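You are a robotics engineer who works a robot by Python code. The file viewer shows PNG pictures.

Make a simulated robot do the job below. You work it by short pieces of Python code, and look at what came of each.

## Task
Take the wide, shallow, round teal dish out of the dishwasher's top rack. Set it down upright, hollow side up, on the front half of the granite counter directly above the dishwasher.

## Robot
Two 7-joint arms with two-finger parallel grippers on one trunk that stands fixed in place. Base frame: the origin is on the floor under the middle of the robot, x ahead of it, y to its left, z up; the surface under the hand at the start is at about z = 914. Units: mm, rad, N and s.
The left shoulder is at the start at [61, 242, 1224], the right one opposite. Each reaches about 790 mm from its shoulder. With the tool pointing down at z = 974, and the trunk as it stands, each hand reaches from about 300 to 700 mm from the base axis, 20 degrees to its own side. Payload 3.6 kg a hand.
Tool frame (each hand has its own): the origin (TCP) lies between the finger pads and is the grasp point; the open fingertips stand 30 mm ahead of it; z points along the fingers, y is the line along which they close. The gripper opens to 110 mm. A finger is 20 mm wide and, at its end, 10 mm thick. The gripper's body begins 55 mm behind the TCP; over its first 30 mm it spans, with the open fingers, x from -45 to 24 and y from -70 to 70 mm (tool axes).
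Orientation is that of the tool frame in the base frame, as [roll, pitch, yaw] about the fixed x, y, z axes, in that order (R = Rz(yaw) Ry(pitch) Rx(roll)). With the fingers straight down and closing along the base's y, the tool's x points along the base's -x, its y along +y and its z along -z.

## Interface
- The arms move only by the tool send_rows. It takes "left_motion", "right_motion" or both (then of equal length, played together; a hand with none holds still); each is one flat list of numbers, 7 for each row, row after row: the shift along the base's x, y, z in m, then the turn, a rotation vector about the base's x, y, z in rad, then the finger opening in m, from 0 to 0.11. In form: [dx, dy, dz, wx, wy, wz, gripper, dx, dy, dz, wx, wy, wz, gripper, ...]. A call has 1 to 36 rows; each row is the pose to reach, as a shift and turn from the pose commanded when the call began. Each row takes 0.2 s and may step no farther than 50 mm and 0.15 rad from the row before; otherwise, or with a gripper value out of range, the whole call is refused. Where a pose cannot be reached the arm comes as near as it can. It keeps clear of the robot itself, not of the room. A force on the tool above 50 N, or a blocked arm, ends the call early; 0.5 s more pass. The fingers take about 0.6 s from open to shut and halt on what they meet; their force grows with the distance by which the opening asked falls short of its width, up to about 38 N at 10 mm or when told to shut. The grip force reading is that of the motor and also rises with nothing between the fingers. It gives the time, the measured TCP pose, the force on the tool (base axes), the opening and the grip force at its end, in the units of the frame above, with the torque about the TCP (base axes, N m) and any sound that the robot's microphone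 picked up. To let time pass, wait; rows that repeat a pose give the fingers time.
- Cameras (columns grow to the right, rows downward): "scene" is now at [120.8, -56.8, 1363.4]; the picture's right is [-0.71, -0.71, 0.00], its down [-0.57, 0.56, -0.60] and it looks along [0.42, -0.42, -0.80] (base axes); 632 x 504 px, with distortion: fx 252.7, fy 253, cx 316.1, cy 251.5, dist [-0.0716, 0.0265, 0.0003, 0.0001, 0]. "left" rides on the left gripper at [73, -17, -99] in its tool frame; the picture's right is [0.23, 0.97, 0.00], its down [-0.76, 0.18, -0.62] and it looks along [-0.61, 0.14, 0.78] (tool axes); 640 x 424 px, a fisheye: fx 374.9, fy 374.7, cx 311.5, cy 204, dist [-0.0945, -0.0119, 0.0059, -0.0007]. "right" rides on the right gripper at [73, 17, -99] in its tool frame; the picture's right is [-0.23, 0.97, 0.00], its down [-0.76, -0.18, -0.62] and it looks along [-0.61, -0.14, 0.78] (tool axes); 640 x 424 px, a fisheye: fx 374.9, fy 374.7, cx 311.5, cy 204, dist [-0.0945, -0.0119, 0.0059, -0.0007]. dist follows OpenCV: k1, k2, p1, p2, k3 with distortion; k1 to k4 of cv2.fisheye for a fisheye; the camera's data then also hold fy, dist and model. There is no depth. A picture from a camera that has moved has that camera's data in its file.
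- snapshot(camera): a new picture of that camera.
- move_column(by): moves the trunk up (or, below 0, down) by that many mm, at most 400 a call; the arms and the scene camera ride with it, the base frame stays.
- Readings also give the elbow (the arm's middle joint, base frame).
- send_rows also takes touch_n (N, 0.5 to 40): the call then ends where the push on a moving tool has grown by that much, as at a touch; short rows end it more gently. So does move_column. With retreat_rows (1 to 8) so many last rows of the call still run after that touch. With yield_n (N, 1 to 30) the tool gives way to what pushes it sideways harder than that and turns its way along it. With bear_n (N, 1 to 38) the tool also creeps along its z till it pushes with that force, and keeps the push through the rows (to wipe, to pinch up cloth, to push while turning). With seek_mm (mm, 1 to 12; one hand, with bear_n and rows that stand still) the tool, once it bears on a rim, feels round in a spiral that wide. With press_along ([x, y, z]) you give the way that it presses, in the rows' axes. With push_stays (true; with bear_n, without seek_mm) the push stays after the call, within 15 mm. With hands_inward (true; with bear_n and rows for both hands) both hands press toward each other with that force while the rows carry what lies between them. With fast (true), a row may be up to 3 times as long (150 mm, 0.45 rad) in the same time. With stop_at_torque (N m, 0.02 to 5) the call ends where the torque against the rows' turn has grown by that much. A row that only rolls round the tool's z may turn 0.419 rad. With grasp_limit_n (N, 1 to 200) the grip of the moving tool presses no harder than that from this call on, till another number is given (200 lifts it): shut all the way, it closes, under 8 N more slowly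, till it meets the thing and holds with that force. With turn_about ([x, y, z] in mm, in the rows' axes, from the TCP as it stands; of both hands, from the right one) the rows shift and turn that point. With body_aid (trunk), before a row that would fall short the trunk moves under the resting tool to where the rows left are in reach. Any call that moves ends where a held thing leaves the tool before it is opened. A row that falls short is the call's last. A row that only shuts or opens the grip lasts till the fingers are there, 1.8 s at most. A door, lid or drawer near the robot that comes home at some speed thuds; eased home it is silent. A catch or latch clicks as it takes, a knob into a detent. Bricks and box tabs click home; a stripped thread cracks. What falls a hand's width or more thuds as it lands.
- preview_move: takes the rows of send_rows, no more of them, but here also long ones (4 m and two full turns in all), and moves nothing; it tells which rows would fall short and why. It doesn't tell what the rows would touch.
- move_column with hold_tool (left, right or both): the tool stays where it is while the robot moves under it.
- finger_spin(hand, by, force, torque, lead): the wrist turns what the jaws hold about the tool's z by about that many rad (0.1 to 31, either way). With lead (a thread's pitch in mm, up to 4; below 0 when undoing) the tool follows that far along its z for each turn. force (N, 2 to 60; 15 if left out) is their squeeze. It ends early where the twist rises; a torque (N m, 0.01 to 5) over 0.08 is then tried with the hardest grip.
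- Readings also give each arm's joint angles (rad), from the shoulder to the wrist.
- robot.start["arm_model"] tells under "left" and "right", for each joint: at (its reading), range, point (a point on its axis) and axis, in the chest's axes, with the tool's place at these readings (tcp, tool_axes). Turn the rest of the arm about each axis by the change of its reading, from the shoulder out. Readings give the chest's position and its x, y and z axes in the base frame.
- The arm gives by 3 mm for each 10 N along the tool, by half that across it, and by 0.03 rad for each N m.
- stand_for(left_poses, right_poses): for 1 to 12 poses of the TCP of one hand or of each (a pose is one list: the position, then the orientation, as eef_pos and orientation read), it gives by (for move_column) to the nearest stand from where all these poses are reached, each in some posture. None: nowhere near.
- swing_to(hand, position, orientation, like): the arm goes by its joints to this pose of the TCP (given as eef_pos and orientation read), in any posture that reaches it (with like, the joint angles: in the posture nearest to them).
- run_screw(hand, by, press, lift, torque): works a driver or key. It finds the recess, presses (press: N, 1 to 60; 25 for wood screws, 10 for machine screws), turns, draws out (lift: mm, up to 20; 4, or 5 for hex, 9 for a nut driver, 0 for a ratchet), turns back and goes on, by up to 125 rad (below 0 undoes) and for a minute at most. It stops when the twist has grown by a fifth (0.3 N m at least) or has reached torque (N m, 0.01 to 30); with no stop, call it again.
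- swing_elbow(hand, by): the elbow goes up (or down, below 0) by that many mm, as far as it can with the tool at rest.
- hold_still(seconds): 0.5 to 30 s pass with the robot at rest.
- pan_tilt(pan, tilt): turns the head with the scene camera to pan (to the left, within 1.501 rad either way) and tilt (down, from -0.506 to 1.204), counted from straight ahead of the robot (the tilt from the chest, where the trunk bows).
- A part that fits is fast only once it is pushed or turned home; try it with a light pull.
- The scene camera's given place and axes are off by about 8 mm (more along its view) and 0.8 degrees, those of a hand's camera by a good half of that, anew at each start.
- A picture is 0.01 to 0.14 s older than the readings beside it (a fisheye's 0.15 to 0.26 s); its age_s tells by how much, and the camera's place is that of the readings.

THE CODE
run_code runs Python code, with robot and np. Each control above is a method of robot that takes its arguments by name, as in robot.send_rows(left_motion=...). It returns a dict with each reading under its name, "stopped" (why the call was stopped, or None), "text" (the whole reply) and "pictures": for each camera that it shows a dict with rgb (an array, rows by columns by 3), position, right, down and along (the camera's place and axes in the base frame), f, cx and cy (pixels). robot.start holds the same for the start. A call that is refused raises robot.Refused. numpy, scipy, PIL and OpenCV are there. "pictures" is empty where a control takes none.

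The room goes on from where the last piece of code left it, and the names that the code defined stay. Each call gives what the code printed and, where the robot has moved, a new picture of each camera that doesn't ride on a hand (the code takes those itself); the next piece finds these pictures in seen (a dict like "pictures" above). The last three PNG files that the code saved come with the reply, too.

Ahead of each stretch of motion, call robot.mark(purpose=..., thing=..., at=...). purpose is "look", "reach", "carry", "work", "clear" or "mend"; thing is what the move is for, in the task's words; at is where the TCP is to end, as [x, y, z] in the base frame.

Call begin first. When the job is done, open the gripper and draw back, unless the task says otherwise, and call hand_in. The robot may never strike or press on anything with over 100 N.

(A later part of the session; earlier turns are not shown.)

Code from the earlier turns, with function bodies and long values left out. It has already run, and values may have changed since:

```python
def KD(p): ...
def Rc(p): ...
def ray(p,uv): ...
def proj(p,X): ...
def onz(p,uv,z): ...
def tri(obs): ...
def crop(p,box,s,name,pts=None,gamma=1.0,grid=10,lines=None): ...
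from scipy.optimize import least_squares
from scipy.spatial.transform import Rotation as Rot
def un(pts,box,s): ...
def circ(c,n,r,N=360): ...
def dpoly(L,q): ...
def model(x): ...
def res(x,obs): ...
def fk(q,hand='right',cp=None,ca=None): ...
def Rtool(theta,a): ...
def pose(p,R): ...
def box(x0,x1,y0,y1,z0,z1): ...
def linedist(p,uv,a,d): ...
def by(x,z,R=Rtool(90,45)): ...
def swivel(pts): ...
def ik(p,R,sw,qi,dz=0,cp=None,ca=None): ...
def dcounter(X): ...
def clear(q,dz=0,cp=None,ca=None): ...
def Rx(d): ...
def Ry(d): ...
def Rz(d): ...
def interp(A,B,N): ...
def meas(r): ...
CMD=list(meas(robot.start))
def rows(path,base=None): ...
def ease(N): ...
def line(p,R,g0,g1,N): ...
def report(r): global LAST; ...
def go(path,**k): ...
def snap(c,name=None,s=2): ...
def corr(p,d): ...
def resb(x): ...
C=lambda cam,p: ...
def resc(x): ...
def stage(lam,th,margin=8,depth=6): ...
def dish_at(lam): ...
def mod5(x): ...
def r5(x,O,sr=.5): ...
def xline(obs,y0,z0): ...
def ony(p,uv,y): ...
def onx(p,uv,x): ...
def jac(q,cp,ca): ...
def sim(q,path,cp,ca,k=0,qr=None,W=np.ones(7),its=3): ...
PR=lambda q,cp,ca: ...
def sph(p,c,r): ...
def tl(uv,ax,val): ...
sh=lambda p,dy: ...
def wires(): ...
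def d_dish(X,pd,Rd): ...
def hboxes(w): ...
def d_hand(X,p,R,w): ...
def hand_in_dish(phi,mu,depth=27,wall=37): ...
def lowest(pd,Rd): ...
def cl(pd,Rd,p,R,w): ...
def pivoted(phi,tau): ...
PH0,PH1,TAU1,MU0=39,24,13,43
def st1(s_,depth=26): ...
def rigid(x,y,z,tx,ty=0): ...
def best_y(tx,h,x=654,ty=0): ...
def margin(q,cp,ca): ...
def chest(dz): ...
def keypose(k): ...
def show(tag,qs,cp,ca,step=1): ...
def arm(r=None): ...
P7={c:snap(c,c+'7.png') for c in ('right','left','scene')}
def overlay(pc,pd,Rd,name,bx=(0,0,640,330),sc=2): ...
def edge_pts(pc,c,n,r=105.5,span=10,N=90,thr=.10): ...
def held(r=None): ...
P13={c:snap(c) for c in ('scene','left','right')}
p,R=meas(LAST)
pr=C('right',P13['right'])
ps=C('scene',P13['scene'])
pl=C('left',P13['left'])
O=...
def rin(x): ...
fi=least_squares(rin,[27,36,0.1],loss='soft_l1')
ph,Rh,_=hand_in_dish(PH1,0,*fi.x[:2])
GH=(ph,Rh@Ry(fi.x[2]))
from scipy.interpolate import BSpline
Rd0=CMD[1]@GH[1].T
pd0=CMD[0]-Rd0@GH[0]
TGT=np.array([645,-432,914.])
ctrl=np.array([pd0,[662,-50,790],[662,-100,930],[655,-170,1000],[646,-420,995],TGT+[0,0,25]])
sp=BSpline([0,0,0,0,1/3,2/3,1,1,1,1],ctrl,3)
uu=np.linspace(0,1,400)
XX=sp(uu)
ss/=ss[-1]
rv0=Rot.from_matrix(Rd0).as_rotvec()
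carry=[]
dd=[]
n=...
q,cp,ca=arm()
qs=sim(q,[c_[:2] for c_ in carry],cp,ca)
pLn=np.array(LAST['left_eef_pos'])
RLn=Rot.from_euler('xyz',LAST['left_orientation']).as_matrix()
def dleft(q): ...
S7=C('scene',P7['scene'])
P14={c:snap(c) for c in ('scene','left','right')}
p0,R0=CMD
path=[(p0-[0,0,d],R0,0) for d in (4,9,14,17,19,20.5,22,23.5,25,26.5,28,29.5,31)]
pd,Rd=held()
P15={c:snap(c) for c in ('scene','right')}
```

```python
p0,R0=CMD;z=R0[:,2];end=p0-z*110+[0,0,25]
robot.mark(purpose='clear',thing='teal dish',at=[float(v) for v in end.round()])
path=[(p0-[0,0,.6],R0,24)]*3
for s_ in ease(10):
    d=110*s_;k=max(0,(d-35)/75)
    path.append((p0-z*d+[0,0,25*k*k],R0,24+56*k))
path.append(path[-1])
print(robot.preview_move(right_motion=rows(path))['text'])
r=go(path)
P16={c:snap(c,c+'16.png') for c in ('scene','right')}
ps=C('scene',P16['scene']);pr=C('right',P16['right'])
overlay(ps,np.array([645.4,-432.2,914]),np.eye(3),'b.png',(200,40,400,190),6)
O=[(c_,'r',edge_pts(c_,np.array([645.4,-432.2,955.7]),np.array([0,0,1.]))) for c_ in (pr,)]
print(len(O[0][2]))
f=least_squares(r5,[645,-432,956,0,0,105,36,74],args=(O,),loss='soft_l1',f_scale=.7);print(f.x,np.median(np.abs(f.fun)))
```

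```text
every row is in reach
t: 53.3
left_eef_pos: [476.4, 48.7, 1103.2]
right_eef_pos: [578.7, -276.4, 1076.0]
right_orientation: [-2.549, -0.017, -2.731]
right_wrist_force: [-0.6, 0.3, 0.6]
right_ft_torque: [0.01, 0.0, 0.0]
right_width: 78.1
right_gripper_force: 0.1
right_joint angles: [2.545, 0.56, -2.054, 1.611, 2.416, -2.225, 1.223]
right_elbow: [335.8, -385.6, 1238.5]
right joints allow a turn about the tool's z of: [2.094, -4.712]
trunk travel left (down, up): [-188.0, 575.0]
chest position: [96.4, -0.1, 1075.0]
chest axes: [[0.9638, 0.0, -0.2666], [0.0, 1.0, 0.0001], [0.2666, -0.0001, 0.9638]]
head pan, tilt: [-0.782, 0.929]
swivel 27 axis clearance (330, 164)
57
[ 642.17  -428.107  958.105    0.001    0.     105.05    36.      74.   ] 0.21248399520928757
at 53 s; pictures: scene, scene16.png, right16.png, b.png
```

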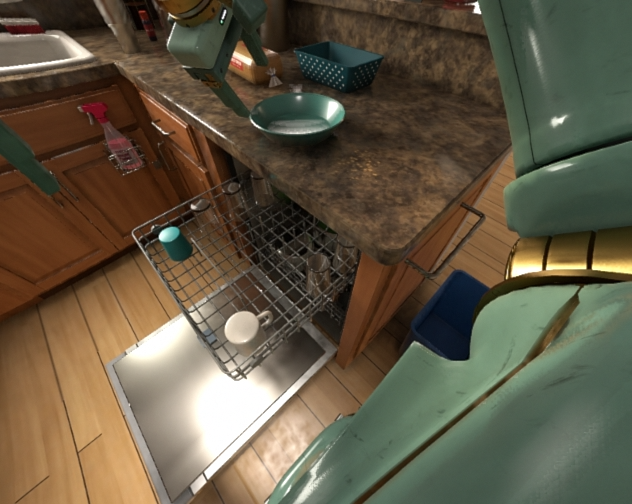

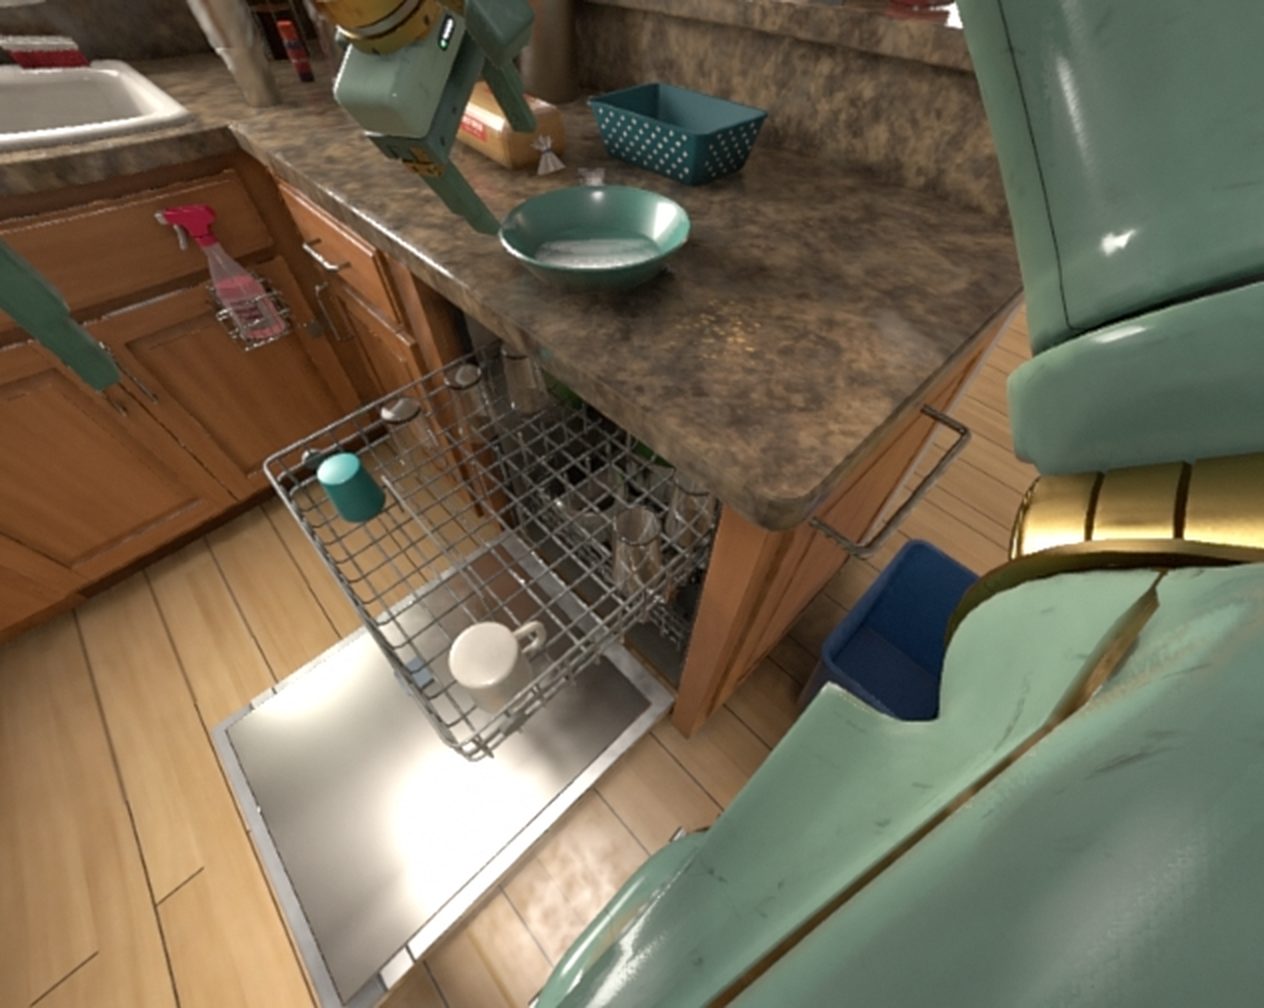

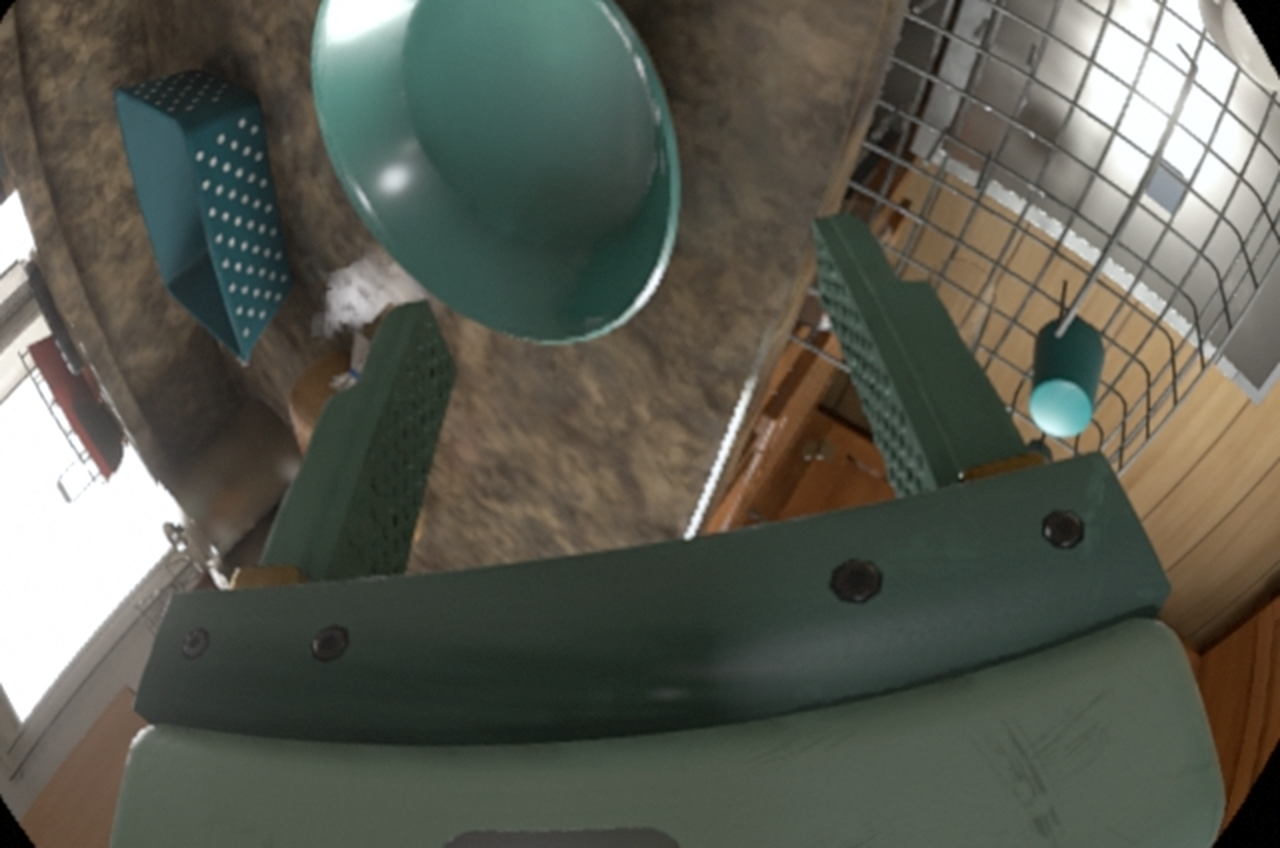

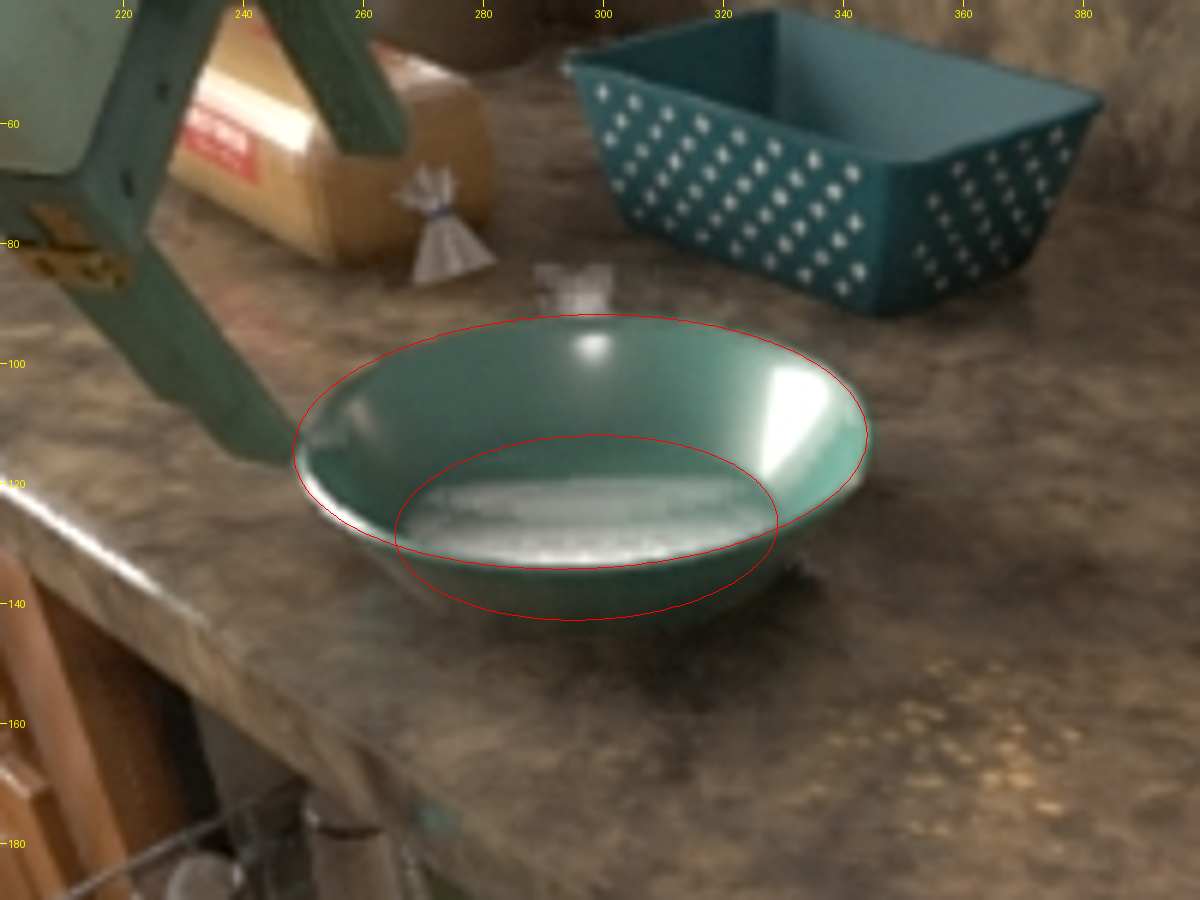

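Request:
hand_in()

```text
Handed in.
```

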